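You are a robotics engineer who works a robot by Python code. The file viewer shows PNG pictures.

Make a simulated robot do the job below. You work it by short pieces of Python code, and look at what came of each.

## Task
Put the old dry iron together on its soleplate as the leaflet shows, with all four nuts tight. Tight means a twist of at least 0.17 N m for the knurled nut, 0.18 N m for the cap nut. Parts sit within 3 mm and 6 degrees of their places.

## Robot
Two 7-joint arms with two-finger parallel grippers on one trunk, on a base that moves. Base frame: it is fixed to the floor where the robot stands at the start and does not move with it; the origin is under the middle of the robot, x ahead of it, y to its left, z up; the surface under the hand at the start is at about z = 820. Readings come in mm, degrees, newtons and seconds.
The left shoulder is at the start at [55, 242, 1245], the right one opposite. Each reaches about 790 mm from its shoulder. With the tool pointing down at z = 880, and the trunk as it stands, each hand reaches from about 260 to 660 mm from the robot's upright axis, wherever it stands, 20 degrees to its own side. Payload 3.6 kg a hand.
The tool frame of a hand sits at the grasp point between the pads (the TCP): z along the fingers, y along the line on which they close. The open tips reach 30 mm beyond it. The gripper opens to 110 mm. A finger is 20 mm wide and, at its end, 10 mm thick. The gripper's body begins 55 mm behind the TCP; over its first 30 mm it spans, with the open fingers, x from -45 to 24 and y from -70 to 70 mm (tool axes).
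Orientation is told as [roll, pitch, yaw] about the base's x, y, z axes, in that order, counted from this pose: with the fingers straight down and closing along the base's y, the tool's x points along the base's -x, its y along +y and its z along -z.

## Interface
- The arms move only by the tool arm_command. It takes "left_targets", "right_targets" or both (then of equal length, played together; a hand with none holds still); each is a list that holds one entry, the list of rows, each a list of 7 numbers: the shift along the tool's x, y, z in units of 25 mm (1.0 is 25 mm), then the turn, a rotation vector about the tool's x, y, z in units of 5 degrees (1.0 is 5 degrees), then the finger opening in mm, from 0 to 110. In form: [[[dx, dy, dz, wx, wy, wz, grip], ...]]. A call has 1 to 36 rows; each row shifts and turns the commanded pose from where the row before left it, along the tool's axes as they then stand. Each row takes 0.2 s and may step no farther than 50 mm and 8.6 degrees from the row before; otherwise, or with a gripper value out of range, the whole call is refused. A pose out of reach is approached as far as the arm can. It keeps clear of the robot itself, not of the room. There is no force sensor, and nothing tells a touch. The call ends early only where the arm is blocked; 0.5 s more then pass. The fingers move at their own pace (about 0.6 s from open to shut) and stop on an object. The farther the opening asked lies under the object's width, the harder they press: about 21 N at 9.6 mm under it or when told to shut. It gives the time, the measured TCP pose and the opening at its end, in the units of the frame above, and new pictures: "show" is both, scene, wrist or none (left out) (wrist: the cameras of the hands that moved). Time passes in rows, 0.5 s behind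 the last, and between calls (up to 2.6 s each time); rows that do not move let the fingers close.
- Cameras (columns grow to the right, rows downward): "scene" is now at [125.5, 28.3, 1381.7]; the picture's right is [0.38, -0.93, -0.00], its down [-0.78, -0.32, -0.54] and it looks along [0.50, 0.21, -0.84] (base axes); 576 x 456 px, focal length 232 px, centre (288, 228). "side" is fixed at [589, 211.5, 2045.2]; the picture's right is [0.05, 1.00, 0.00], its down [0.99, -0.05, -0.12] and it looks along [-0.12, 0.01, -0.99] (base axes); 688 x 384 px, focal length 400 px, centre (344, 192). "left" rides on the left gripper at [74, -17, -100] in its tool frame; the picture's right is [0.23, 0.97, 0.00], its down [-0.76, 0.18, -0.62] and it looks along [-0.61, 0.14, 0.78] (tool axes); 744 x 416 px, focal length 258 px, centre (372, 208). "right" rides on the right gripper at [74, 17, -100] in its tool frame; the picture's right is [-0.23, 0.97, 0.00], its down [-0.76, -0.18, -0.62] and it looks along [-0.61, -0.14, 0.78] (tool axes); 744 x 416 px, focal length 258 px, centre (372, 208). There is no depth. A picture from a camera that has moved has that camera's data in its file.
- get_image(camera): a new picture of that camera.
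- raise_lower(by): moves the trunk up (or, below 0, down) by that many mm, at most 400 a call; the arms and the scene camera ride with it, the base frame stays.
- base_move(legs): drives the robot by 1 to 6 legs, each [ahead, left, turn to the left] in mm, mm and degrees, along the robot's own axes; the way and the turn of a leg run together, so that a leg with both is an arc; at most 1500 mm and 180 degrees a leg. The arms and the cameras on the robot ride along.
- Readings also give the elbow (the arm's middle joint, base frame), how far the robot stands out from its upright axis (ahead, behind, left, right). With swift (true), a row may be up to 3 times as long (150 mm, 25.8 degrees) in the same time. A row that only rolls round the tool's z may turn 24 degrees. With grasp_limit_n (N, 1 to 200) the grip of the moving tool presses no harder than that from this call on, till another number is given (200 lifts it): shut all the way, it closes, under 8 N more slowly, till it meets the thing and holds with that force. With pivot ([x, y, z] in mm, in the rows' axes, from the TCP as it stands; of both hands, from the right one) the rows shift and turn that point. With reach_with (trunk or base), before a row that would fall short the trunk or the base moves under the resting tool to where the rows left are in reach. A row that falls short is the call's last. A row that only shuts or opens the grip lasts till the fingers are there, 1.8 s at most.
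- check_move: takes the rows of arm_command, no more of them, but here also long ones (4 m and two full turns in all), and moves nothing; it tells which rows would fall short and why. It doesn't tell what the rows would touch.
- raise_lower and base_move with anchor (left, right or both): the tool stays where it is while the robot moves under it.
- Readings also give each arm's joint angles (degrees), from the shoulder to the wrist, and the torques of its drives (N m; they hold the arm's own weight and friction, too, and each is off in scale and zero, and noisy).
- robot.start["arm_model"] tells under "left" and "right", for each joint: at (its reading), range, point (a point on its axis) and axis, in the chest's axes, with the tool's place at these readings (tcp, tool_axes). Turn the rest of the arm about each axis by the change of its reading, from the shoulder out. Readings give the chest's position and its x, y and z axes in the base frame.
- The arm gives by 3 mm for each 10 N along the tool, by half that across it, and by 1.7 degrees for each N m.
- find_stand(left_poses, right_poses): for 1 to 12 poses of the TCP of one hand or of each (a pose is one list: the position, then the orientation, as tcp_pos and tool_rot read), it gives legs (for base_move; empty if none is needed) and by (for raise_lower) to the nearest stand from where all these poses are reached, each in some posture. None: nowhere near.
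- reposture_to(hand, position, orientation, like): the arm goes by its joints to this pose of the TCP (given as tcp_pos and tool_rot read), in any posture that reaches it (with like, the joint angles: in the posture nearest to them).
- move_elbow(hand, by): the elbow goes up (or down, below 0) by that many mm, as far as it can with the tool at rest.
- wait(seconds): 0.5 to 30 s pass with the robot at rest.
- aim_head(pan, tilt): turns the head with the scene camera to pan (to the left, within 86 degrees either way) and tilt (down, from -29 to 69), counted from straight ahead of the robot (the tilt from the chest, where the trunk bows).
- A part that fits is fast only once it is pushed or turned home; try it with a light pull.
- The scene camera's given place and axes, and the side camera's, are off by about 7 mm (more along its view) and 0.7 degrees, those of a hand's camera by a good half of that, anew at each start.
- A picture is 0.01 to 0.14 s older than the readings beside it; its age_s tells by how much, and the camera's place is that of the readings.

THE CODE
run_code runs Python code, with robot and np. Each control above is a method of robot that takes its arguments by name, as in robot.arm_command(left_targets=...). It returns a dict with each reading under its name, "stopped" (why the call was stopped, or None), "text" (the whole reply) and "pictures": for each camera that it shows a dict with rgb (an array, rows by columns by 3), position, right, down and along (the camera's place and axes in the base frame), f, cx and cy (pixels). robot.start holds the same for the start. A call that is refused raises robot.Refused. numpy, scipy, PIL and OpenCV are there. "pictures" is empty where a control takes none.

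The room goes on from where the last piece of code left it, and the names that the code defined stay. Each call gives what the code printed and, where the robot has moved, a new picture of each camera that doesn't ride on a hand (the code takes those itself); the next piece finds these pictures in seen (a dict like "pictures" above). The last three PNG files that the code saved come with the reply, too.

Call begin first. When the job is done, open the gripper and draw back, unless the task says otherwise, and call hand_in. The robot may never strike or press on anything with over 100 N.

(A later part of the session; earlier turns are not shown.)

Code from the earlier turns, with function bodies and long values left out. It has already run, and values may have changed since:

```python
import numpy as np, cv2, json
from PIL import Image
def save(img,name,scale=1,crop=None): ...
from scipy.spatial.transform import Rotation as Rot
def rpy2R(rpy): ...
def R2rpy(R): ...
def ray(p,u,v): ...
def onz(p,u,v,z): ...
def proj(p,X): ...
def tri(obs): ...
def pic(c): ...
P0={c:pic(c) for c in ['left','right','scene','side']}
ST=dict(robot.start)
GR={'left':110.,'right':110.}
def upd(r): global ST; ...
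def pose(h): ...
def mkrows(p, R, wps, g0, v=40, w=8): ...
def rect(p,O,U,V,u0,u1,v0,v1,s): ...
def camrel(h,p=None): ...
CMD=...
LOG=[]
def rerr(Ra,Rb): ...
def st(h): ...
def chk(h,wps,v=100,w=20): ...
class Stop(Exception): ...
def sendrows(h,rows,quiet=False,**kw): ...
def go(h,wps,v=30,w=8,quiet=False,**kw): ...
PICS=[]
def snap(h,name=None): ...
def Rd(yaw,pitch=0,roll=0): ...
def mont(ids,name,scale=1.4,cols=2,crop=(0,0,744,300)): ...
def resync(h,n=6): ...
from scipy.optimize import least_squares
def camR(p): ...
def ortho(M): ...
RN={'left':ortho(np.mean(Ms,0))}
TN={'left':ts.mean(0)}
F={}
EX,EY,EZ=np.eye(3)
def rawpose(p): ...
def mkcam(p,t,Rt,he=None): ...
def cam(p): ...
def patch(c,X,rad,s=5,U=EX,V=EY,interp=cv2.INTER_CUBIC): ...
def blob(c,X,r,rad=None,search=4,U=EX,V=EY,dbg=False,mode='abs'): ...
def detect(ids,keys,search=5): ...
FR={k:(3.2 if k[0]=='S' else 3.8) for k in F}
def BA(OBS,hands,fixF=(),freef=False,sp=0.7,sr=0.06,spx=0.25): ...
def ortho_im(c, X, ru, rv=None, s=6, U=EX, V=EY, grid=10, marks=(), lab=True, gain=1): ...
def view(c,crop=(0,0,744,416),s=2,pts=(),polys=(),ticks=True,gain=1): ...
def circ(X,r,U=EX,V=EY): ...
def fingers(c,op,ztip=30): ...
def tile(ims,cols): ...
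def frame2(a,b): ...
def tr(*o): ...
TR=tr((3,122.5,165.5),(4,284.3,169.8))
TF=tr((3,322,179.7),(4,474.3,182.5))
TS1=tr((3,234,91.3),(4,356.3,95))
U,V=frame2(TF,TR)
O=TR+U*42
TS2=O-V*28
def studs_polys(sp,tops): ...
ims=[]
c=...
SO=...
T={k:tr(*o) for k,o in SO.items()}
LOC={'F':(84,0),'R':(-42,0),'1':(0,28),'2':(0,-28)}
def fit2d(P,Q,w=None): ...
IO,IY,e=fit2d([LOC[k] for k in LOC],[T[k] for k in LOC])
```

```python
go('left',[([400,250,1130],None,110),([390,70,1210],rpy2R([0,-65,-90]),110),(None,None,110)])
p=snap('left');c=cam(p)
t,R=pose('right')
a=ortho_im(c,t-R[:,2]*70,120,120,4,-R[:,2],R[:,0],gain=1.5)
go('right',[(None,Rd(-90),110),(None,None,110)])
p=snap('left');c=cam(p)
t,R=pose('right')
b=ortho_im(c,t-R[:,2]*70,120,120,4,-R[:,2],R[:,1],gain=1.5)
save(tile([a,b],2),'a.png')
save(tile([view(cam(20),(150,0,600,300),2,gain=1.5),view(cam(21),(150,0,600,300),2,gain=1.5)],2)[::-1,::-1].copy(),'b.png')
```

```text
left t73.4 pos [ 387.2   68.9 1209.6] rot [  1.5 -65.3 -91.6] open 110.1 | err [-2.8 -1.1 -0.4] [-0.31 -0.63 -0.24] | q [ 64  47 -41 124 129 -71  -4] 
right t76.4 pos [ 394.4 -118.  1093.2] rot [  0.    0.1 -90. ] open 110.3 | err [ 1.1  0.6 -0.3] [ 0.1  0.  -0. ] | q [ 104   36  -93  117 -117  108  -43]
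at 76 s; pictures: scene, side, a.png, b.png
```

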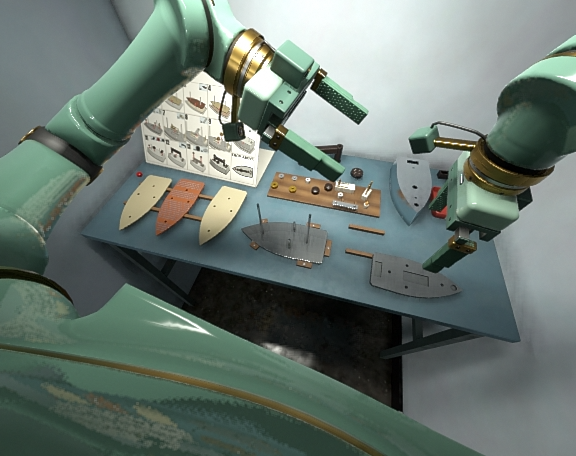

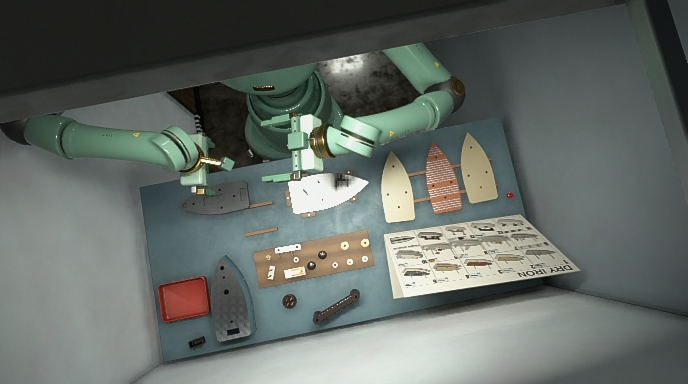

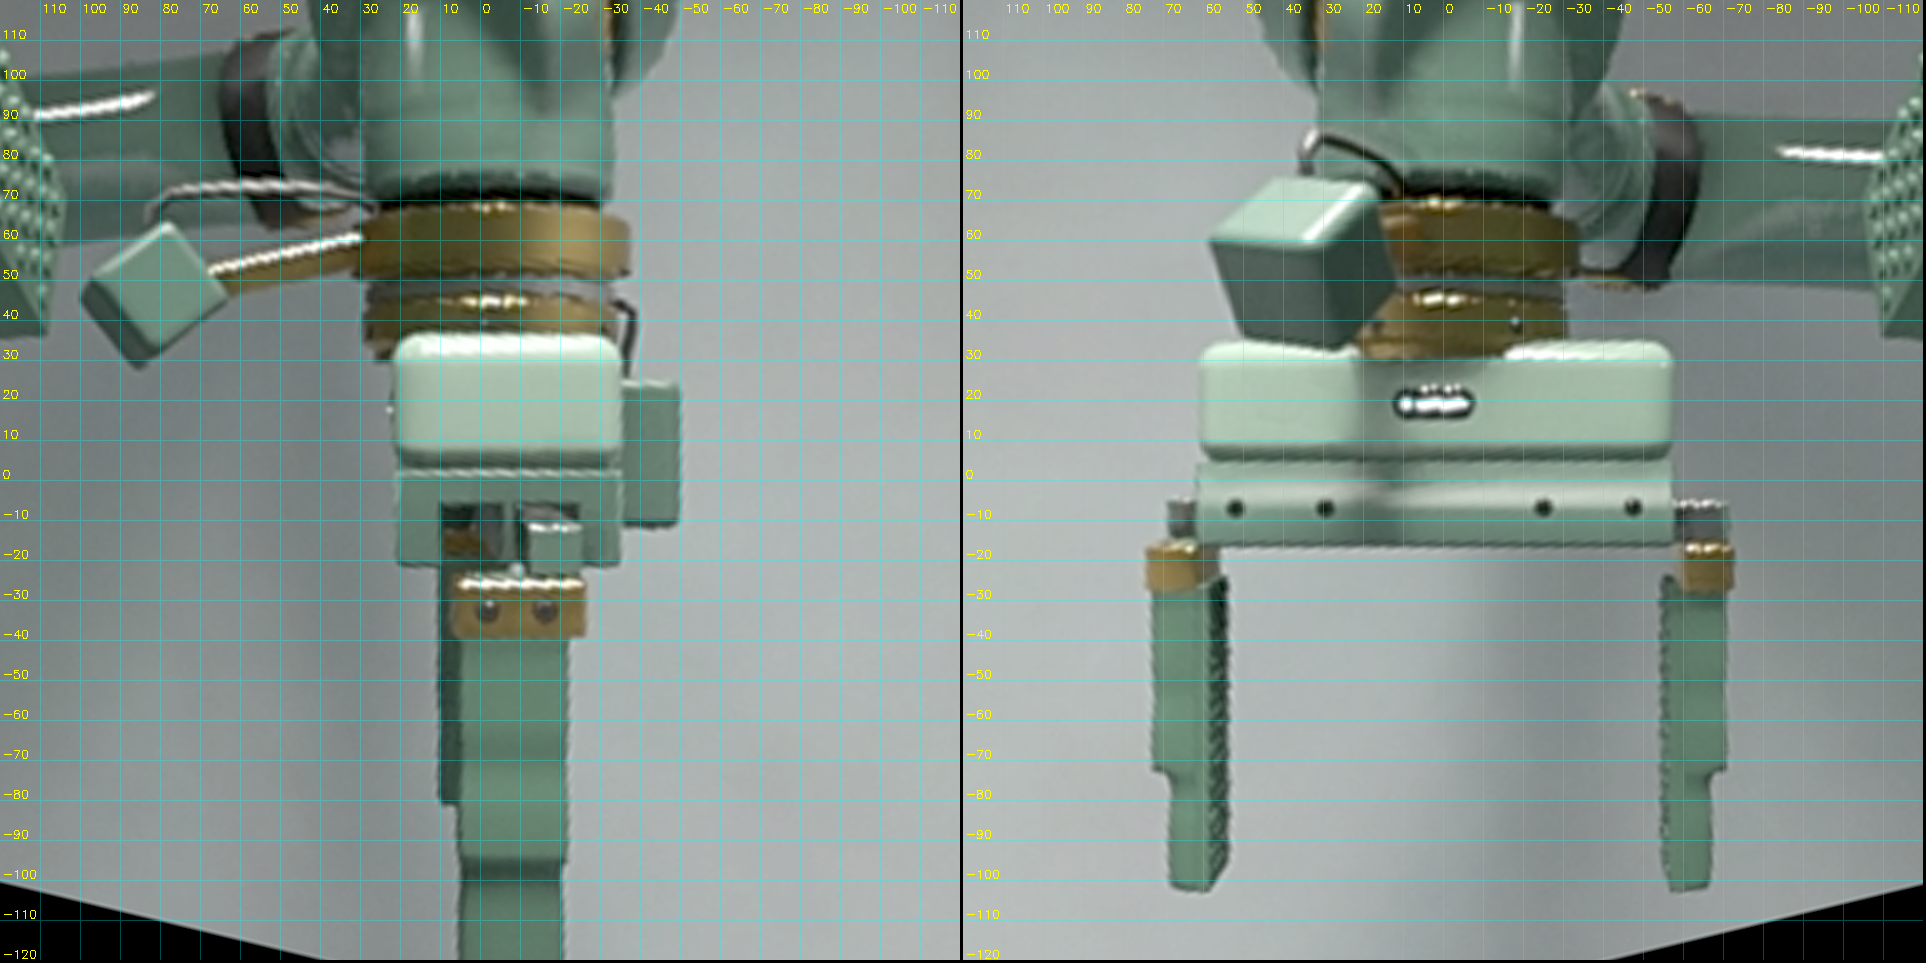

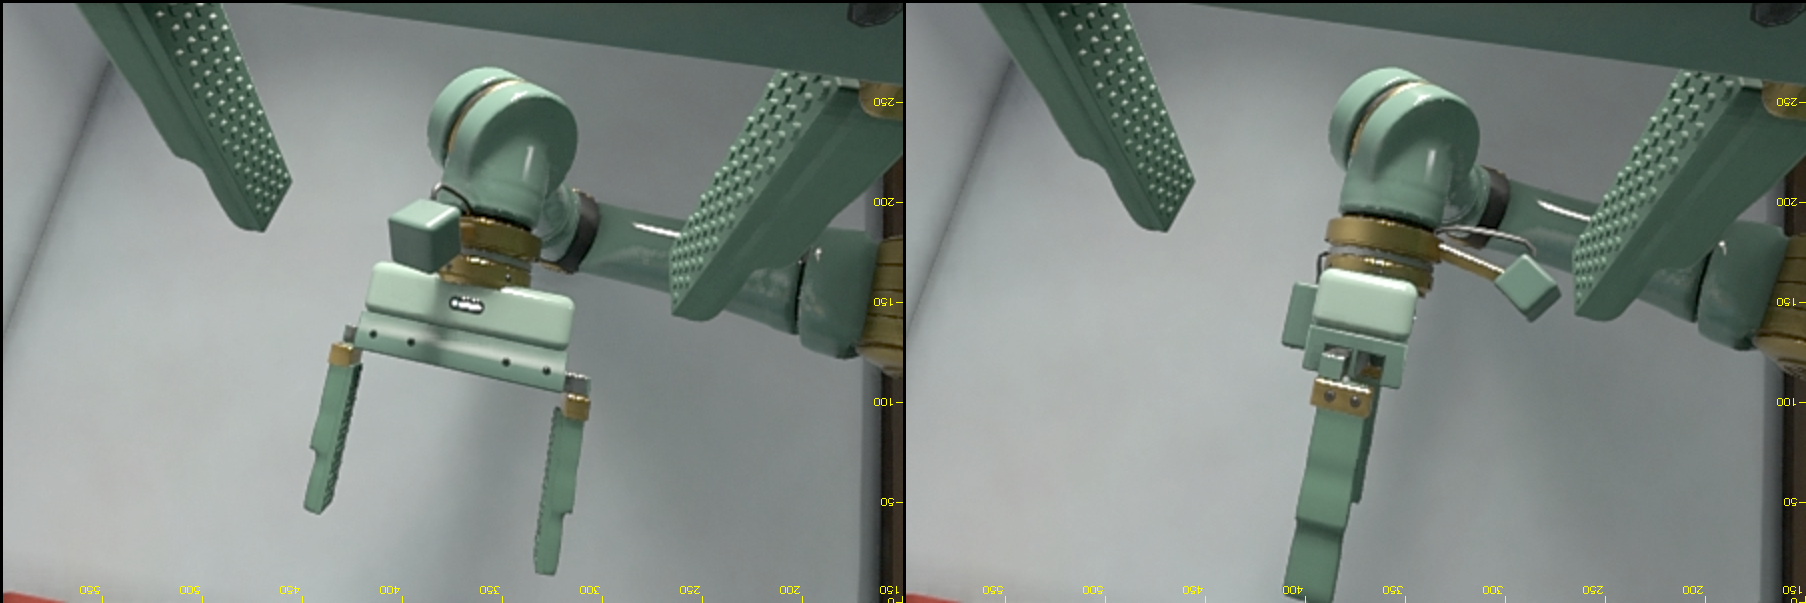

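```python
go('left',[([400,300,1150],Rd(-90),110),([380,430,1060],Rd(-176),110)])
for k,(u,v) in {'P0':(581,285),'P1':(668,205),'P2':(701,283),'P3':(741,224)}.items():
    F[k]=onz(P0['right'],u/2,v/2,830); FR[k]=3.25; print(k,F[k])
for k in FR:
    FR[k]=2.85 if k[0]=='S' else 3.25
n0=len(PICS)
for tp,rot in [([420,-130,1000],(0,0,-90)),([420,-130,1000],(0,25,-90)),([430,-150,1000],(0,15,-45)),([420,-180,960],(0,10,0)),([430,-50,1030],(0,20,0)),([430,20,1030],(-20,20,0)),([430,60,1030],(0,0,0)),([430,0,1030],(0,0,-60)),([380,0,1030],(0,0,-180)),([380,-150,980],(0,10,-180)),([400,-100,1020],(0,10,-225)),([430,-100,1020],(0,10,-262)),([433,100,1030],(0,0,-262)),([433,130,1030],(0,15,-262))]:
    cur=CMD['right'][0]
    zz=max(cur[2],tp[2])
    go('right',[([cur[0],cur[1],zz],None,110),([tp[0],tp[1],zz],rpy2R(rot),110),(tp,None,110),(None,None,110)])
    p=snap('right')
print(n0,len(PICS))
mont(list(range(n0,len(PICS))),'a.png',0.8,3)
```

```text
left t80.7 pos [ 378.5  429.9 1058.9] rot [   0.2    0.3 -176.3] open 110.1 | err [-1.5 -0.1 -1.1] [-0.18 -0.31 -0.3 ] | q [  52   82  -42  115  127 -118 -106] 
P0 [ 454.32 -258.42  830.  ]
P1 [ 413.89 -176.42  830.  ]
P2 [ 473.17 -170.18  830.  ]
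P3 [ 437.56 -130.96  830.  ]
right t82.5 pos [ 420.1 -128.3  999.8] rot [  0.    0.1 -89.9] open 110.3 | err [ 0.1  1.7 -0.2] [0.1 0.  0.1] | q [  94   36  -99  112 -124   98  -43] 
right t83.7 pos [ 419.1 -128.  1001.9] rot [  0.2   7.  -89.9] open 110.3 | err [-0.9  2.   1.9] [-18.    -0.21   0.04] | q [  91   40  -95  113 -122   92  -44] stopped in row 4 (right hand): the arm was blocked; the commanded pose is now the measured one
t: 83.7
left_tcp_pos: [378.6, 429.8, 1059.1]
left_tool_rot: [0.0, 0.3, -176.0]
left_opening: 110.1
left_joint angles: [52.5, 82.3, -42.6, 114.9, 126.9, -118.2, -106.0]
left_joint torques: [9.3, 7.37, 5.91, 0.35, -0.05, -0.02, -0.15]
left_elbow: [114.6, 546.8, 1220.2]
right_tcp_pos: [419.1, -128.0, 1001.9]
right_tool_rot: [0.2, 7.0, -89.9]
right_opening: 110.3
right_joint angles: [91.3, 39.6, -95.1, 113.3, -122.0, 92.3, -43.8]
right_joint torques: [14.77, 0.62, 7.91, 0.29, -0.05, -0.08, -0.06]
right_elbow: [312.7, -417.7, 1223.2]
right joints allow a turn about the tool's z of: [240.0, -130.0]
trunk travel left (down, up): [-360.0, 403.0]
robot x, y, heading: [0.2, -1.4, 0.3]
stands out: [490.0, 270.0, 616.0, 481.0]
chest position: [35.6, -0.2, 1246.2]
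chest axes: [[0.9951, -0.0002, -0.0991], [0.0002, 1.0, -0.0004], [0.0991, 0.0004, 0.9951]]
head pan, tilt: [22.2, 57.0]
stopped in row 4 (right hand): the arm was blocked; the commanded pose is now the measured one
Traceback (most recent call last):
  File "code15", line 11, in <module>
    go('right',[([cur[0],cur[1],zz],None,110),([tp[0],tp[1],zz],rpy2R(rot),110),(tp,None,110),(None,None,110)])
    ~~^^^^^^^^^^^^^^^^^^^^^^^^^^^^^^^^^^^^^^^^^^^^^^^^^^^^^^^^^^^^^^^^^^^^^^^^^^^^^^^^^^^^^^^^^^^^^^^^^^^^^^^^^
  File "code7", line 27, in go
    return sendrows(h,rows,quiet,**kw)
  File "code7", line 21, in sendrows
    st(h); print(r['text']); CMD[h]=list(pose(h)); raise Stop(r['stopped'])
                                                   ^^^^^^^^^^^^^^^^^^^^^^^^
Stop: stopped in row 4 (right hand): the arm was blocked; the commanded pose is now the measured one
at 84 s; pictures: scene, side
```

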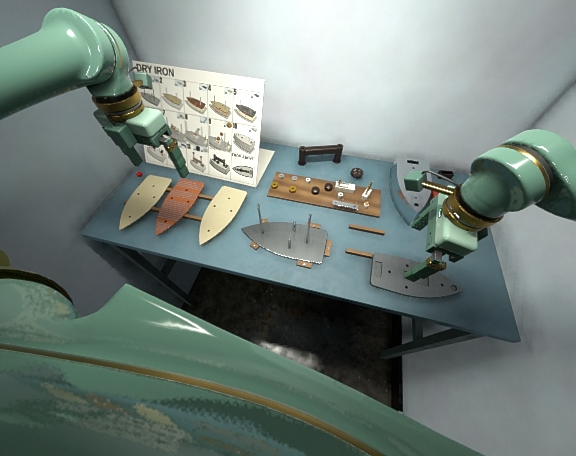

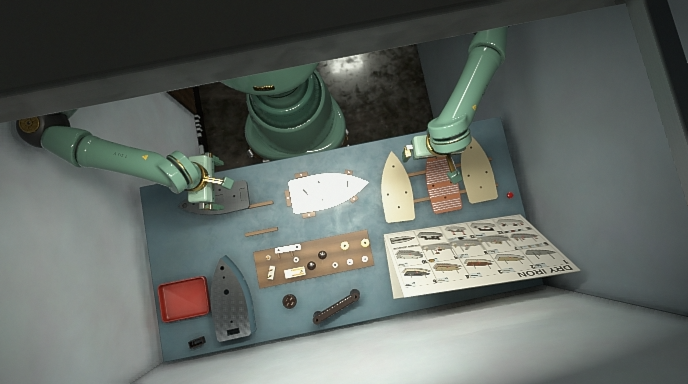

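```python
S=seen['scene'];D=seen['side']
save(view(S,(0,0,576,456),2.5,gain=1.6),'a.png');save(view(D,(0,0,688,384),2.3,gain=1.6),'b.png')
save(view(P0['right'],(0,0,744,416),2,gain=1.6),'c.png')
```

```text
at 84 s; pictures: a.png, b.png, c.png
```

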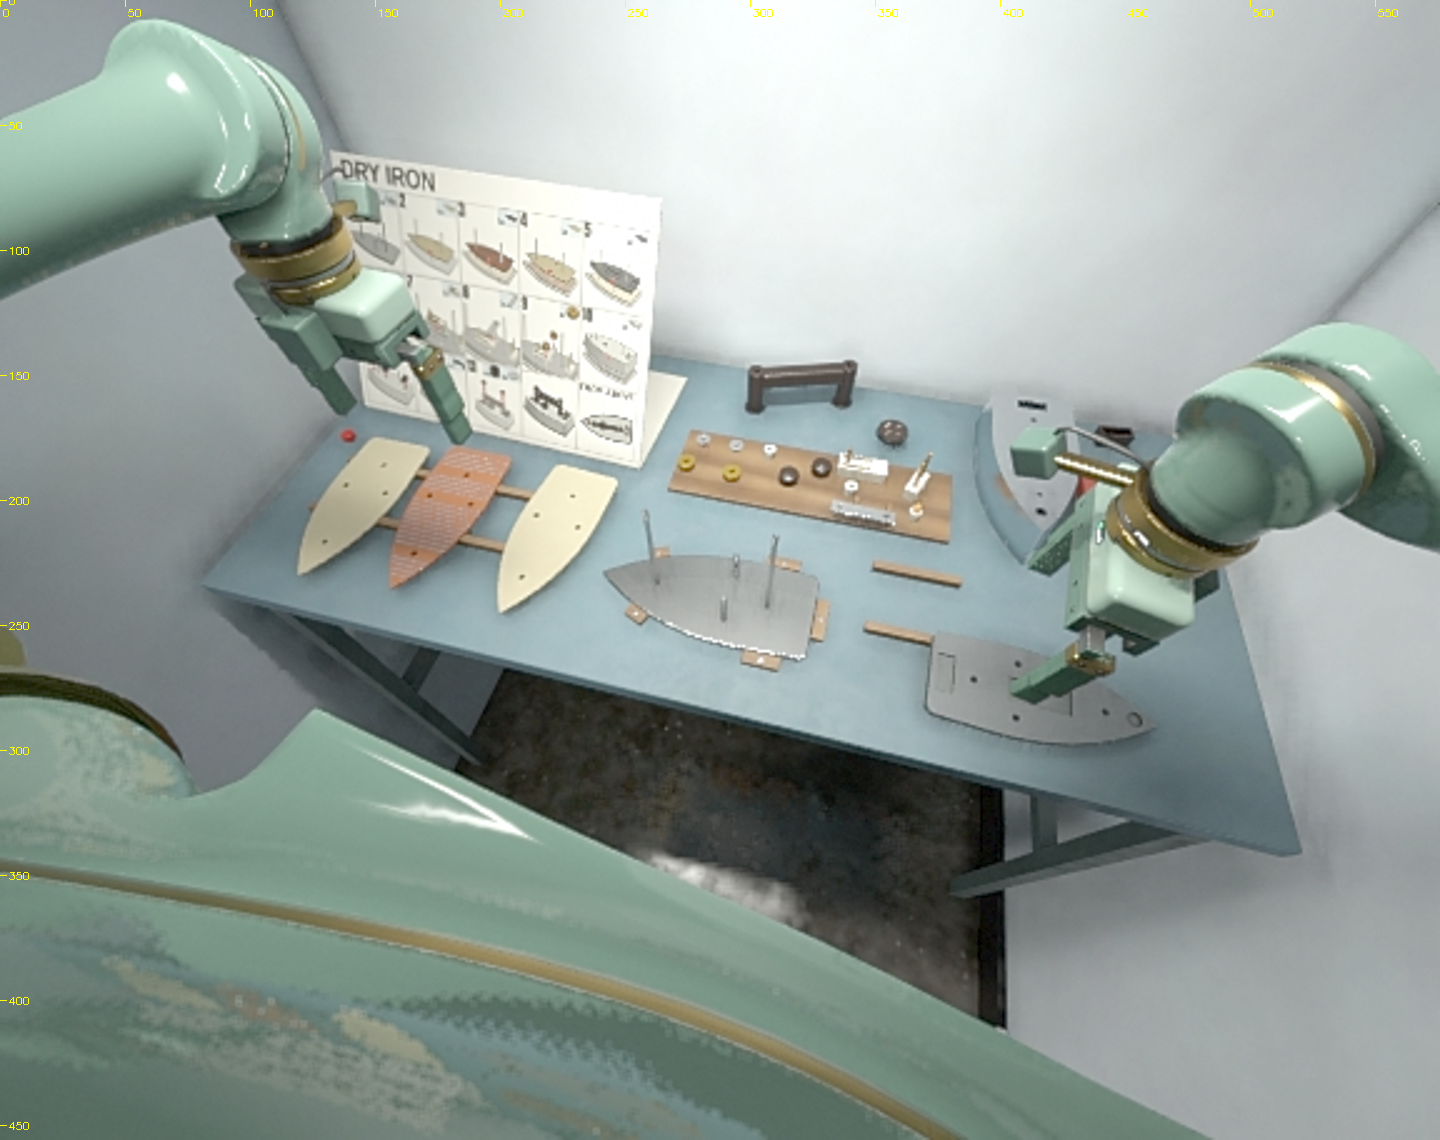

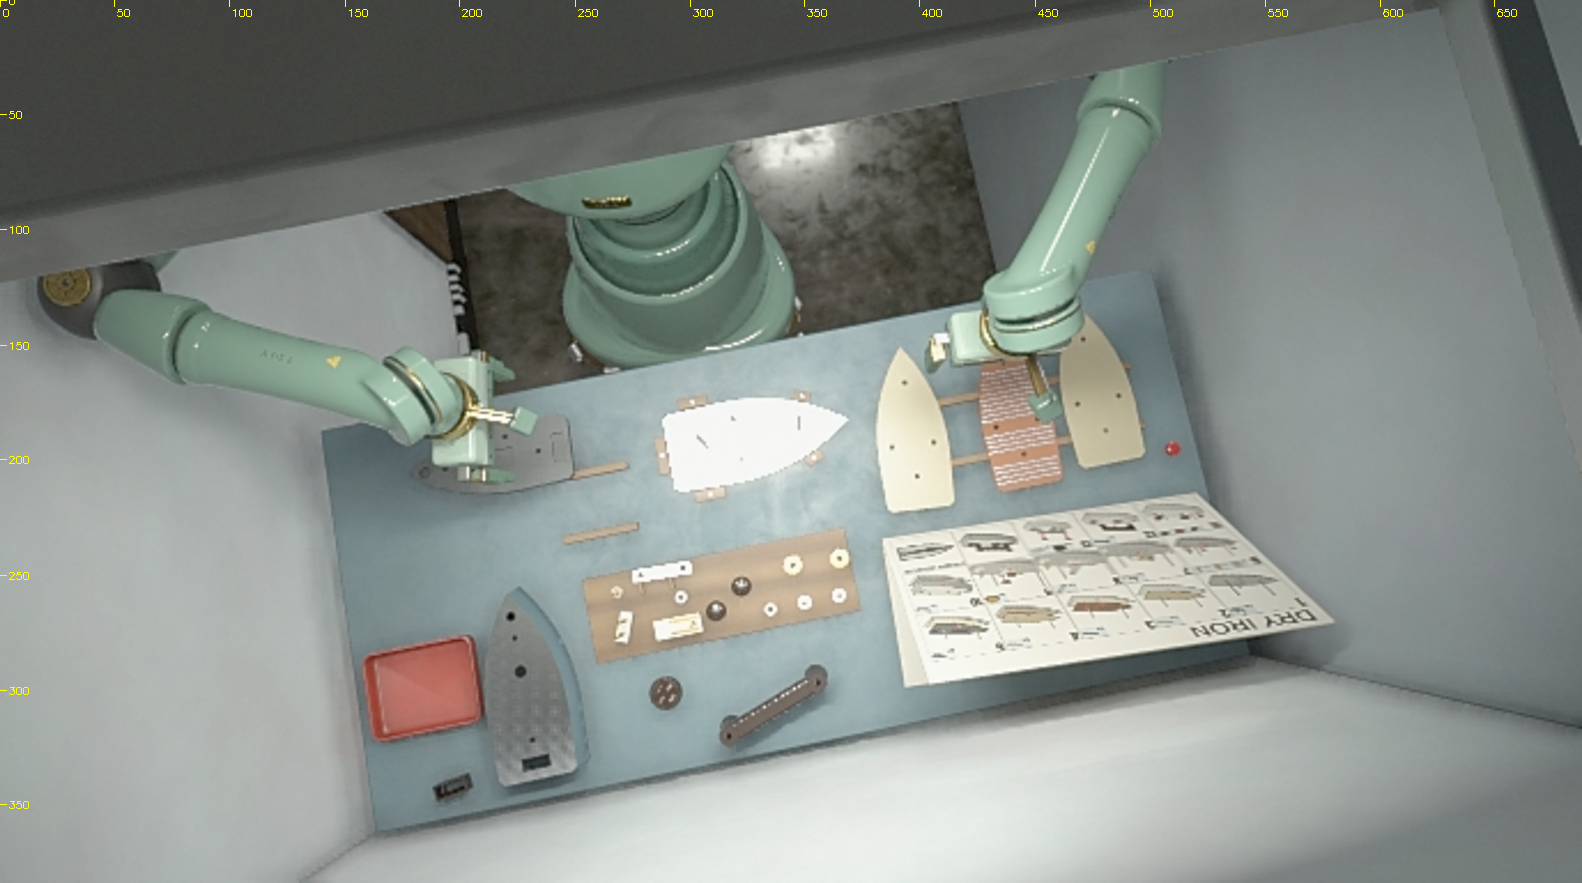

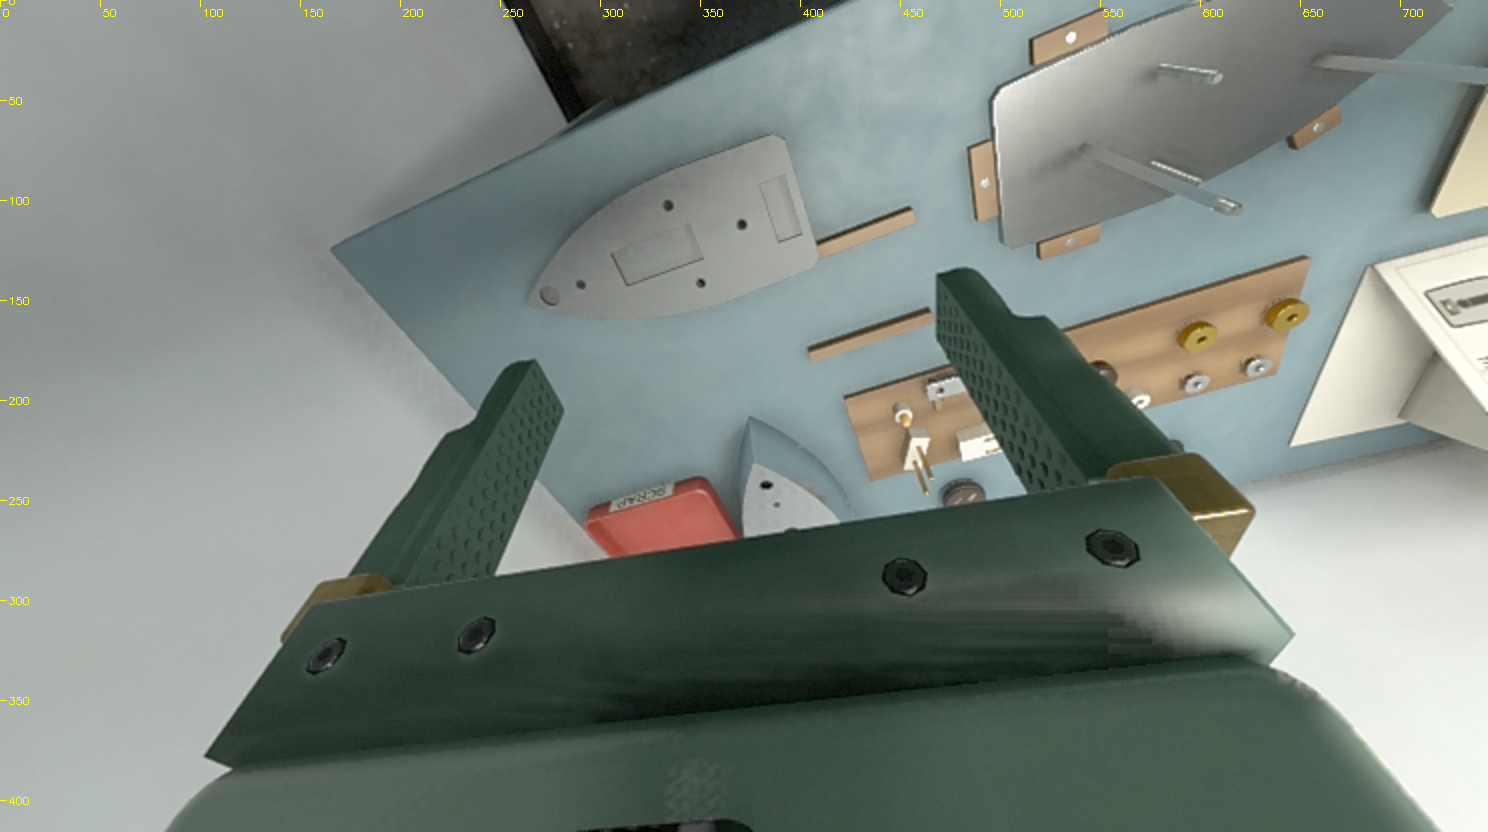

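```python
AL=np.radians(8.2); RX=np.array([np.cos(AL),np.sin(AL),0]); RY=np.array([-np.sin(AL),np.cos(AL),0])
def room(P): P=np.array(P,float); return np.array([P@RX,P@RY,P[2]])
print('right wall floor',room(onz(S,980/2.5,900/2.5,0)),room(onz(S,980/2.5,1010/2.5,0)),room(onz(D,482/2.3,370/2.3,0)),room(onz(D,458/2.3,210/2.3,0)))
print('left wall floor',room(onz(S,503/2.5,670/2.5,0)),room(onz(D,958/2.3,103/2.3,0)),room(onz(D,997/2.3,275/2.3,0)))
for u,v in [(322,431),(1153,271),(375,830),(1250,655)]: print('table corner',room(onz(D,u/2.3,v/2.3,820)))
print('corner R',room(tri([(S,1438/2.5,203/2.5),(D,303/2.3,880/2.3)])[0]))
print('elbow',room(ST['right_elbow']),room(ST['left_elbow']))
AM=robot.start['arm_model']
def fk(h,q,chest=None,cax=None):
    m=AM[h]; chest=np.array(ST['chest position'] if chest is None else chest); C=np.array(ST['chest axes'] if cax is None else cax).T
    Rm=np.eye(3);tm=np.zeros(3);pts=[];axs=[]
    for j in range(7):
        a=np.array(m['axis'][j]);a=a/np.linalg.norm(a);pt=np.array(m['point'][j])
        pts.append(Rm@pt+tm);axs.append(Rm@a)
        Rj=Rot.from_rotvec(a*np.radians(q[j]-m['at'][j])).as_matrix()
        tm=tm+Rm@(pt-Rj@pt);Rm=Rm@Rj
    tcp=Rm@np.array(m['tcp'])+tm;Rt=Rm@np.array(m['tool_axes']).T
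    return chest+C@tcp,C@Rt,np.array([chest+C@p for p in pts]),np.array([C@a for a in axs])
for h in ('left','right'):
    t,R,pts,axs=fk(h,ST[h+'_joint angles']);print(h,t-pose(h)[0],rerr(R,pose(h)[1]),pts[3],ST[h+'_elbow'])
for l in LOG[-30:]:
    t,R,pts,axs=fk(l['h'],l['q'],l['chest'],l['cax']); print(l['h'],t-l['mp'],rerr(R,l['mR']),room(pts[3]),l['chest'])
```

```text
right wall floor [ 336.89 -494.09    0.  ] [ 149.16 -495.04    0.  ] [  79.6 -483.     0. ] [-302.38 -480.75    0.  ]
left wall floor [568.11 692.07   0.  ] [-337.31  707.16    0.  ] [ 85.05 707.14   0.  ]
table corner [ 335.05 -462.57  820.  ]
table corner [331.95 685.12 820.  ]
table corner [ 858.06 -463.18  820.  ]
table corner [858.04 687.53 820.  ]
corner R [ 816.67 -429.91 1121.87]
elbow [ 249.93 -458.03 1223.2 ] [ 191.42  524.86 1220.2 ]
left [-0.8  -1.06 -0.97] [-0.12 -0.01 -0.06] [ 114.52  547.92 1218.03] [114.6, 546.8, 1220.2]
right [ 0.47  0.05 -0.87] [ 0.01 -0.06  0.08] [ 312.8  -418.52 1222.34] [312.7, -417.7, 1223.2]
left [0.04 1.01 2.2 ] [-0.03 -0.22 -0.09] [ 232.03  507.52 1198.85] [  36.1    1.4 1248.6]
left [-0.68 -0.22 -0.13] [-0.07 -0.18 -0.07] [ 215.86  515.66 1205.96] [  36.3    0.3 1246.4]
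left [-0.46  0.39 -0.56] [ 0.03 -0.2   0.01] [ 249.89  494.97 1189.64] [  36.2    0.3 1246.5]
left [-0.15  0.22  1.88] [ 0.06 -0.3  -0.12] [ 307.06  451.12 1197.98] [  35.5    0.3 1248.2]
left [-0.79 -0.31 -0.23] [ 0.07 -0.17 -0.07] [ 365.89  368.32 1195.  ] [  35.6    0.  1248.2]
left [ 1.01 -1.01  1.95] [ 0.01 -0.18  0.01] [ 372.39  339.85 1162.49] [  37.4   -0.3 1247. ]
left [-1.07 -1.3   0.86] [ 0.02 -0.14 -0.12] [ 393.    240.15 1163.63] [  37.4    0.1 1247. ]
left [ 0.96 -0.81  1.25] [-0.02 -0.17  0.11] [ 291.38  468.04 1206.26] [  37.2   -0.2 1247.4]
left [-0.27 -0.72  0.62] [ 0.01  0.06 -0.02] [ 276.49  481.02 1214.73] [  37.3   -0.3 1247.4]
left [-0.02 -0.61  1.1 ] [-0.05 -0.08 -0.01] [ 291.28  466.13 1195.6 ] [  37.1   -0.1 1247.4]
left [ 0.87 -0.43  1.73] [-0.18  0.01  0.02] [ 269.15  481.89 1188.34] [  37.4   -0.2 1247.4]
left [0.94 0.68 0.37] [-0.19  0.01  0.08] [ 220.22  510.58 1189.11] [  37.4   -0.1 1247.4]
left [-1.25 -0.82  2.55] [-0.06  0.1   0.08] [ 315.29  443.44 1203.65] [  35.2    0.1 1247.8]
left [-0.55 -1.17  1.77] [-0.04  0.06  0.  ] [ 254.24  487.39 1175.36] [  35.5   -0.4 1247.8]
left [-0.22 -0.59  1.03] [-0.06 -0.18 -0.11] [ 227.77  502.99 1176.75] [  35.4   -0.4 1247.8]
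left [-0.5  -0.21 -1.12] [-0.01 -0.03 -0.05] [ 181.38  527.26 1204.36] [  35.7   -0.7 1246.3]
left [-0.03 -1.14 -1.13] [ 0.01 -0.07  0.03] [ 234.71  501.86 1185.89] [  35.7   -0.5 1246.3]
left [-1.18 -0.62  0.43] [ 0.14 -0.01 -0.05] [ 335.9   422.19 1222.79] [  35.8   -0.7 1246.5]
left [ 0.2  -1.51 -0.15] [ 0.02 -0.12  0.04] [ 324.11  435.12 1214.62] [  35.5   -0.7 1246.6]
left [ 0.44 -1.91 -0.3 ] [-0.02 -0.09 -0.03] [ 311.86  447.48 1205.56] [  35.9   -0.6 1246.5]
left [-0.56 -0.19 -0.39] [ 0.08 -0.09 -0.02] [ 242.97  502.04 1216.98] [  35.8   -0.7 1246.5]
left [-1.03 -1.76  0.52] [ 0.01  0.01 -0.14] [ 322.4   412.8  1142.14] [  35.7   -0.5 1246.5]
right [-0.51 -0.97  0.57] [ 0.14 -0.1  -0.13] [ 262.33 -442.35 1285.05] [  35.8   -0.7 1246.5]
left [-0.46 -1.21 -0.79] [-0.01 -0.01  0.11] [ 191.4   525.71 1218.08] [  35.7   -0.5 1246.2]
right [-1.18 -1.41 -0.31] [ 0.06 -0.01  0.03] [ 264.77 -442.76 1234.07] [  35.6   -0.5 1246.2]
at 84 s; pictures: none, as the robot has not moved
```

```python
WALL=(-492,700)
QR={h:np.array(AM[h]['range']) for h in AM}
def simpath(h,rows):
    q=np.array(ST[h+'_joint angles'],float); t,R,_,_=fk(h,q); out=[]
    for row in rows:
        t=t+R@np.array(row[:3])*25; R=R@Rot.from_rotvec(np.radians(np.array(row[3:6])*5)).as_matrix()
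        for it in range(3):
            t1,R1,pts,axs=fk(h,q)
            J=np.vstack([np.cross(axs,t1-pts).T,axs.T*200])
            e=np.r_[t-t1,np.radians(rerr(R,R1))*200]
            q=q+np.degrees(J.T@np.linalg.solve(J@J.T+25*np.eye(6),e))
        out.append((q.copy(),room(fk(h,q)[2][3])))
    return out
def elb(h): return room(ST[h+'_elbow'])
def gap(y): return min(y-WALL[0],WALL[1]-y)
def go(h,wps,v=30,w=8,quiet=False,force=False,**kw):
    p,R=CMD[h]; rows,p1,R1,g=mkrows(p,R,wps,GR[h],v,w)
    sp=simpath(h,rows); gmin=min(gap(s[1][1]) for s in sp)
    if gmin<80 and gmin<gap(elb(h)[1])-4 and not force: raise Stop(f'elbow would be {gmin:.0f} from the wall')
    r=sendrows(h,rows,quiet,**kw)
    if gap(elb(h)[1])<100: print('   elbow gap',round(gap(elb(h)[1])),'pred',round(gap(sp[-1][1][1])))
    return r
go('right',[([420,-70,1030],Rd(-90),110)],v=15,w=3)
print(elb('right'))
r=upd(robot.move_elbow(hand='right',by=-140)); st('right'); print(elb('right'))
go('right',[([400,-110,1080],Rd(-45),110)],v=15,w=5); print(elb('right'))
```

```text
right t85.1 pos [ 421.   -69.4 1029.2] rot [  0.    0.  -89.9] open 110.3 | err [ 1.   0.6 -0.8] [-0.   0.   0.1] | q [  97   25  -96  107 -122  101  -40] 
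   elbow gap 97 pred 97
[ 294.03 -394.57 1251.9 ]
right t86.3 pos [ 420.7  -69.8 1029. ] rot [  0.    0.1 -89.9] open 110.3 | err [ 0.7  0.2 -1. ] [0.1 0.  0.1] | q [  71   22  -66  107 -162  140  -67] 
[ 281.42 -377.6  1133.2 ]
Traceback (most recent call last):
  File "code18", line 27, in <module>
    go('right',[([400,-110,1080],Rd(-45),110)],v=15,w=5); print(elb('right'))
    ~~^^^^^^^^^^^^^^^^^^^^^^^^^^^^^^^^^^^^^^^^^^^^^^^^^^
  File "code18", line 20, in go
    if gmin<80 and gmin<gap(elb(h)[1])-4 and not force: raise Stop(f'elbow would be {gmin:.0f} from the wall')
                                                        ^^^^^^^^^^^^^^^^^^^^^^^^^^^^^^^^^^^^^^^^^^^^^^^^^^^^^^
Stop: elbow would be 68 from the wall
at 86 s; pictures: scene, side
```

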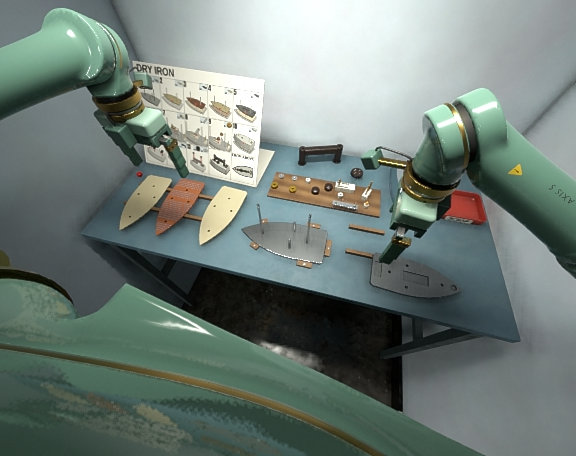

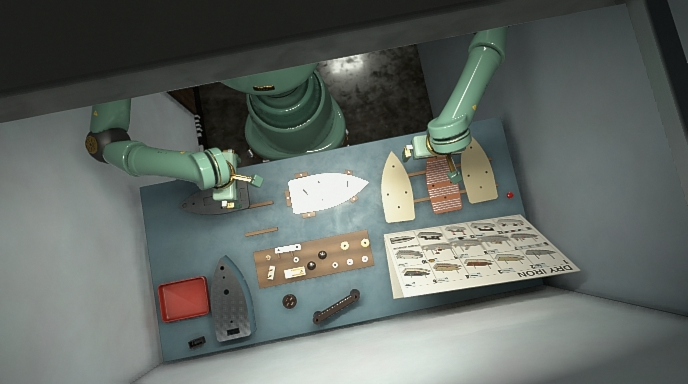

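```python
go('left',[([400,320,1070],Rd(-176),110)])
print(elb('left'))
def Tbase():
    x,y,th=ST['robot x, y, heading']; return np.array([x,y,0.]),Rot.from_euler('z',th,degrees=True).as_matrix()
def after_base():
    for h in ('left','right'):
        CMD[h]=list(pose(h)); st(h); print(elb(h))
    print(ST['robot x, y, heading'],ST['stands out'],ST['chest position'],ST['stopped'])
r=upd(robot.base_move(legs=[[0,0,8.0],[0,70,0]])); after_base()
```

```text
left t87.5 pos [ 398.3  319.2 1068. ] rot [  -0.1    0.3 -175.9] open 110.1 | err [-1.7 -0.8 -2. ] [ 0.12 -0.29  0.1 ] | q [  66   65  -52  120  133 -133  -77] 
[ 270.73  481.41 1184.  ]
left t89.5 pos [ 340.5  443.  1069.4] rot [   0.2    0.3 -168.1] open 110.1 | err [0. 0. 0.] [0. 0. 0.] | q [  66   65  -52  120  133 -133  -77] 
[ 201.93  585.89 1188.3 ]
right t89.5 pos [ 417.3   61.1 1026.9] rot [  0.    0.1 -82. ] open 110.3 | err [0. 0. 0.] [0. 0. 0.] | q [  72   22  -66  107 -162  140  -67] 
[ 333.8  -260.17 1133.3 ]
[-10.2, 67.5, 8.0] [498.0, 282.0, 591.0, 398.0] [25.1, 77.4, 1247.1] None
at 89 s; pictures: scene, side
```

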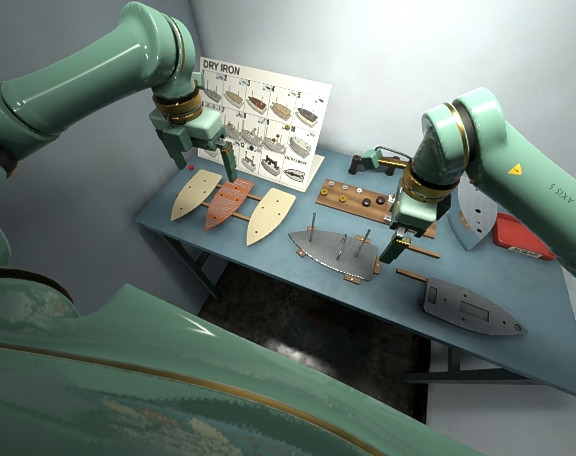

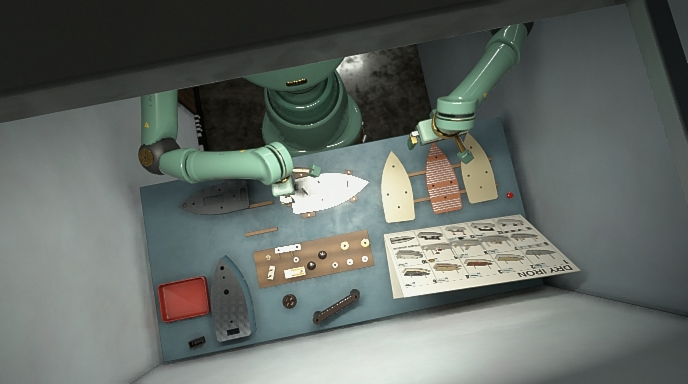

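```python
def locate(p,keys=None,search=4,verbose=True):
    # refine tool pose of a picture from mapped features
    p.pop('pose',None); t,Rt=rawpose(p); keys=keys or LIVE
    d=np.zeros(6); O=[]
    for rnd in range(2):
        c=mkcam(p,t+d[:3],Rot.from_rotvec(np.radians(d[3:])).as_matrix()@Rt); O=[]
        for k in keys:
            b=blob(c,F[k],FR[k],search=search if rnd==0 else 2,mode='bright' if k[0]=='S' else 'abs')
            if b: O.append((k,b[0]))
        if not O: break
        def res(d):
            c=mkcam(p,t+d[:3],Rot.from_rotvec(np.radians(d[3:])).as_matrix()@Rt)
            return np.r_[((proj(c,np.array([F[k] for k,_ in O]))-np.array([o for _,o in O]))/0.15).ravel(),d[:3]/0.6,d[3:]/0.05]
        s=least_squares(res,d,loss='soft_l1',f_scale=2); d=s.x
    p['pose']=(t+d[:3],Rot.from_rotvec(np.radians(d[3:])).as_matrix()@Rt)
    if verbose: print(f"  pic {p['id']} feats",[k for k,_ in O],'corr',d,'rms',round(float(np.sqrt(np.mean(s.fun[:-6]**2))*0.15),2) if O else None,'| tool',p['pose'][0],R2rpy(p['pose'][1]),'vs cmd',p['pose'][0]-p['cp'])
    return cam(p)
LIVE=[k for k in F if k[0]!='P']
locate(snap('left'))
go('left',[([360,480,1070],None,110)]); locate(snap('left'))
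r=upd(robot.move_elbow(hand='right',by=80)); st('right'); print(elb('right'))
rid=[22]
for tp,rot in [([420,60,1030],(0,0,-82)),([420,60,1030],(0,22,-82)),([440,60,1030],(0,15,-40)),([440,100,1030],(0,20,8)),([440,40,1030],(20,20,8)),([440,-20,1030],(0,15,8)),([440,-130,960],(0,10,8)),([420,-60,1030],(0,0,-100)),([380,40,1030],(0,0,-172)),([380,-120,980],(0,10,-172)),([400,-60,1030],(0,10,-220)),([430,-60,1030],(0,10,-262)),([433,130,1030],(0,0,-262)),([433,160,1030],(0,15,-262))]:
    cur=CMD['right'][0]
    zz=max(cur[2],tp[2])
    go('right',[([cur[0],cur[1],zz],None,110),([tp[0],tp[1],zz],rpy2R(rot),110),(tp,None,110),(None,None,110)])
    rid.append(snap('right')['id'])
print(rid)
mont(rid,'a.png',0.8,3)
```

```text
pic 23 feats ['A0', 'A1', 'B0', 'C0', 'S2', 'S3'] corr [-0.26  0.35 -0.63  0.02  0.02  0.03] rms 0.08 | tool [ 341.92  442.74 1068.65] [   0.19    0.38 -168.02] vs cmd [ 1.42 -0.26 -0.75]
left t90.3 pos [ 362.1  479.7 1070. ] rot [   0.2    0.2 -168.2] open 110.1 | err [ 2.1 -0.3  0. ] [-0.02  0.1  -0.1 ] | q [  65   65  -50  112  132 -134  -85] 
  pic 24 feats ['A0', 'A1', 'A2', 'B0', 'B1', 'C0', 'S2', 'S3'] corr [-0.22 -0.36 -0.28 -0.04  0.01  0.05] rms 0.07 | tool [ 362.65  478.6  1069.82] [   0.24    0.27 -168.05] vs cmd [ 2.65 -1.4  -0.18]
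right t91.4 pos [ 417.7   59.7 1028.4] rot [ -0.1   0.1 -82. ] open 110.3 | err [ 0.4 -1.4  1.5] [-0.01  0.1   0.  ] | q [  88   26  -86  107 -134  113  -46] 
[ 345.39 -277.2  1207.5 ]
right t92.3 pos [ 419.9   58.9 1033.7] rot [  0.    0.2 -82. ] open 110.3 | err [-0.1 -1.1  3.7] [0.2  0.03 0.  ] | q [  88   26  -86  107 -134  114  -47] 
right t93.7 pos [ 419.4   58.9 1030. ] rot [  0.1  22.1 -81.9] open 110.3 | err [-0.6 -1.1  0. ] [ 0.11 -0.08  0.06] | q [  74   36  -72  112 -126   96  -47] 
right t96.3 pos [ 438.4   58.9 1032.7] rot [ -0.1  15.1 -39.8] open 110.3 | err [-1.6 -1.1  2.7] [-0.01  0.14  0.23] | q [  87   29  -84   97 -116  104  -97] 
right t98.5 pos [ 438.4   98.4 1031.9] rot [ 0.2 20.1  8.2] open 110.3 | err [-1.6 -1.6  1.9] [0.17 0.13 0.13] | q [  96   13  -97   78 -107  112 -153] 
right t99.8 pos [ 439.1   40.3 1031.4] rot [20.1 19.7  8. ] open 110.3 | err [-0.9  0.3  1.4] [ 0.13 -0.28 -0.03] | q [  85   34  -84   93 -103  100 -150] 
right t101.1 pos [ 439.2  -22.1 1031.3] rot [ 0.2 14.7  7.8] open 110.3 | err [-0.8 -2.1  1.3] [ 0.23 -0.27 -0.25] | q [  96   35  -96   99 -113  110 -152] 
right t103.1 pos [ 437.7 -131.1  961.4] rot [0.1 9.9 7.9] open 110.3 | err [-2.3 -1.1  1.4] [ 0.11 -0.09 -0.12] | q [  90   53 -101  107 -120   99 -157] 
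   elbow gap 87 pred 88
right t107.0 pos [ 418.   -61.8 1032.8] rot [   0.    -0.1 -100.2] open 110.3 | err [-2.  -1.8  2.8] [-0.1   0.02 -0.2 ] | q [  86   47  -83  119 -134  114  -39] 
right t109.5 pos [ 378.9   39.1 1032.3] rot [   0.3   -0.1 -171.8] open 110.3 | err [-1.1 -0.9  2.3] [-0.31  0.06  0.2 ] | q [  80   29  -77  118 -145  126   42] 
Traceback (most recent call last):
  File "code20", line 27, in <module>
    go('right',[([cur[0],cur[1],zz],None,110),([tp[0],tp[1],zz],rpy2R(rot),110),(tp,None,110),(None,None,110)])
    ~~^^^^^^^^^^^^^^^^^^^^^^^^^^^^^^^^^^^^^^^^^^^^^^^^^^^^^^^^^^^^^^^^^^^^^^^^^^^^^^^^^^^^^^^^^^^^^^^^^^^^^^^^^
  File "code18", line 20, in go
    if gmin<80 and gmin<gap(elb(h)[1])-4 and not force: raise Stop(f'elbow would be {gmin:.0f} from the wall')
                                                        ^^^^^^^^^^^^^^^^^^^^^^^^^^^^^^^^^^^^^^^^^^^^^^^^^^^^^^
Stop: elbow would be 54 from the wall
at 110 s; pictures: scene, side
```

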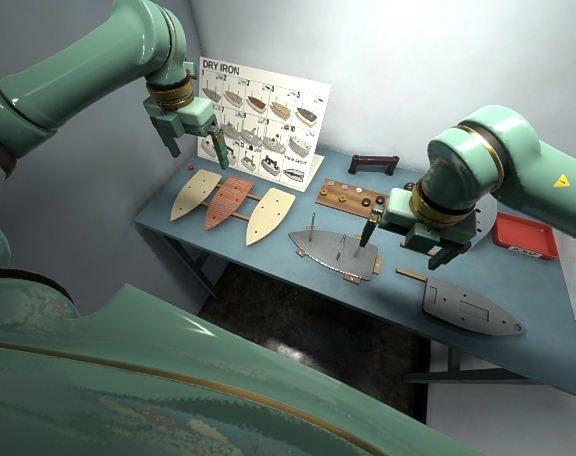

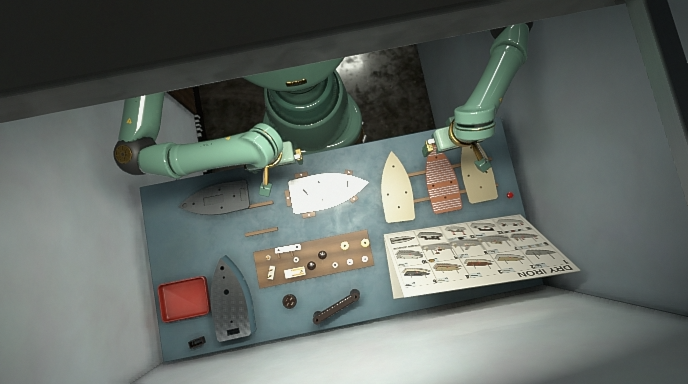

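```python
for tp,rot in [([400,0,1030],(0,15,-215)),([430,-10,1030],(0,10,-262)),([433,130,1030],(0,0,-262)),([433,180,1030],(0,15,-262))]:
    cur=CMD['right'][0]
    zz=max(cur[2],tp[2])
    go('right',[([cur[0],cur[1],zz],None,110),([tp[0],tp[1],zz],rpy2R(rot),110),(tp,None,110),(None,None,110)])
    rid.append(snap('right')['id'])
print(rid)
RP=[PICS[i] for i in rid]
RN['right']=ortho(np.mean([p['mR'].T@camR(p) for p in RP],0))
TN['right']=np.mean([p['mR'].T@(p['position']-p['mp']) for p in RP],0);print(TN)
mont(rid,'a.png',0.8,3)
save(tile([ortho_im(cam(i),[440,-190,830],70,130,4,marks=[(F[k],3.25) for k in ['P0','P1','P2','P3']]) for i in (31,30,36)],1),'b.png')
save(tile([ortho_im(cam(i),[440,140,827.6],90,130,3,marks=[(F[k],3) for k in ['S0','S1','S2','S3','S4']]) for i in (25,28,33,38)],2),'c.png')
```

```text
right t111.7 pos [ 399.6    0.2 1033.1] rot [ -0.1  15.1 144.9] open 110.3 | err [-0.4  0.2  3.1] [ 0.02 -0.14 -0.07] | q [  92   32  -92  123 -148  122   91] 
right t113.6 pos [ 428.6  -11.4 1032. ] rot [-0.1 10.2 97.7] open 110.3 | err [-1.4 -1.4  2. ] [-0.18 -0.12 -0.28] | q [  87   32  -85  110 -145  129  121] 
right t115.6 pos [ 431.2  131.4 1030.6] rot [ 0.   0.1 97.9] open 110.3 | err [-1.8  1.4  0.6] [-0.1  -0.01 -0.1 ] | q [  83   11  -79   92 -145  123  126] 
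right t117.0 pos [ 432.4  181.6 1031.3] rot [ 0.  14.8 97.9] open 110.3 | err [-0.6  1.6  1.3] [ 0.2   0.03 -0.1 ] | q [  93   -6  -92   71 -141  128  122] 
[22, 25, 26, 27, 28, 29, 30, 31, 32, 33, 34, 35, 36, 37]
{'left': array([  73.05,  -17.35, -100.01]), 'right': array([  73.39,   17.2 , -100.19])}
Traceback (most recent call last):
  File "code21", line 13, in <module>
    save(tile([ortho_im(cam(i),[440,140,827.6],90,130,3,marks=[(F[k],3) for k in ['S0','S1','S2','S3','S4']]) for i in (25,28,33,38)],2),'c.png')
                        ~~~^^^
  File "code10", line 16, in cam
    if isinstance(p,(int,np.integer)): p=PICS[p]
                                         ~~~~^^^
IndexError: list index out of range
at 117 s; pictures: scene, side, a.png, b.png
```

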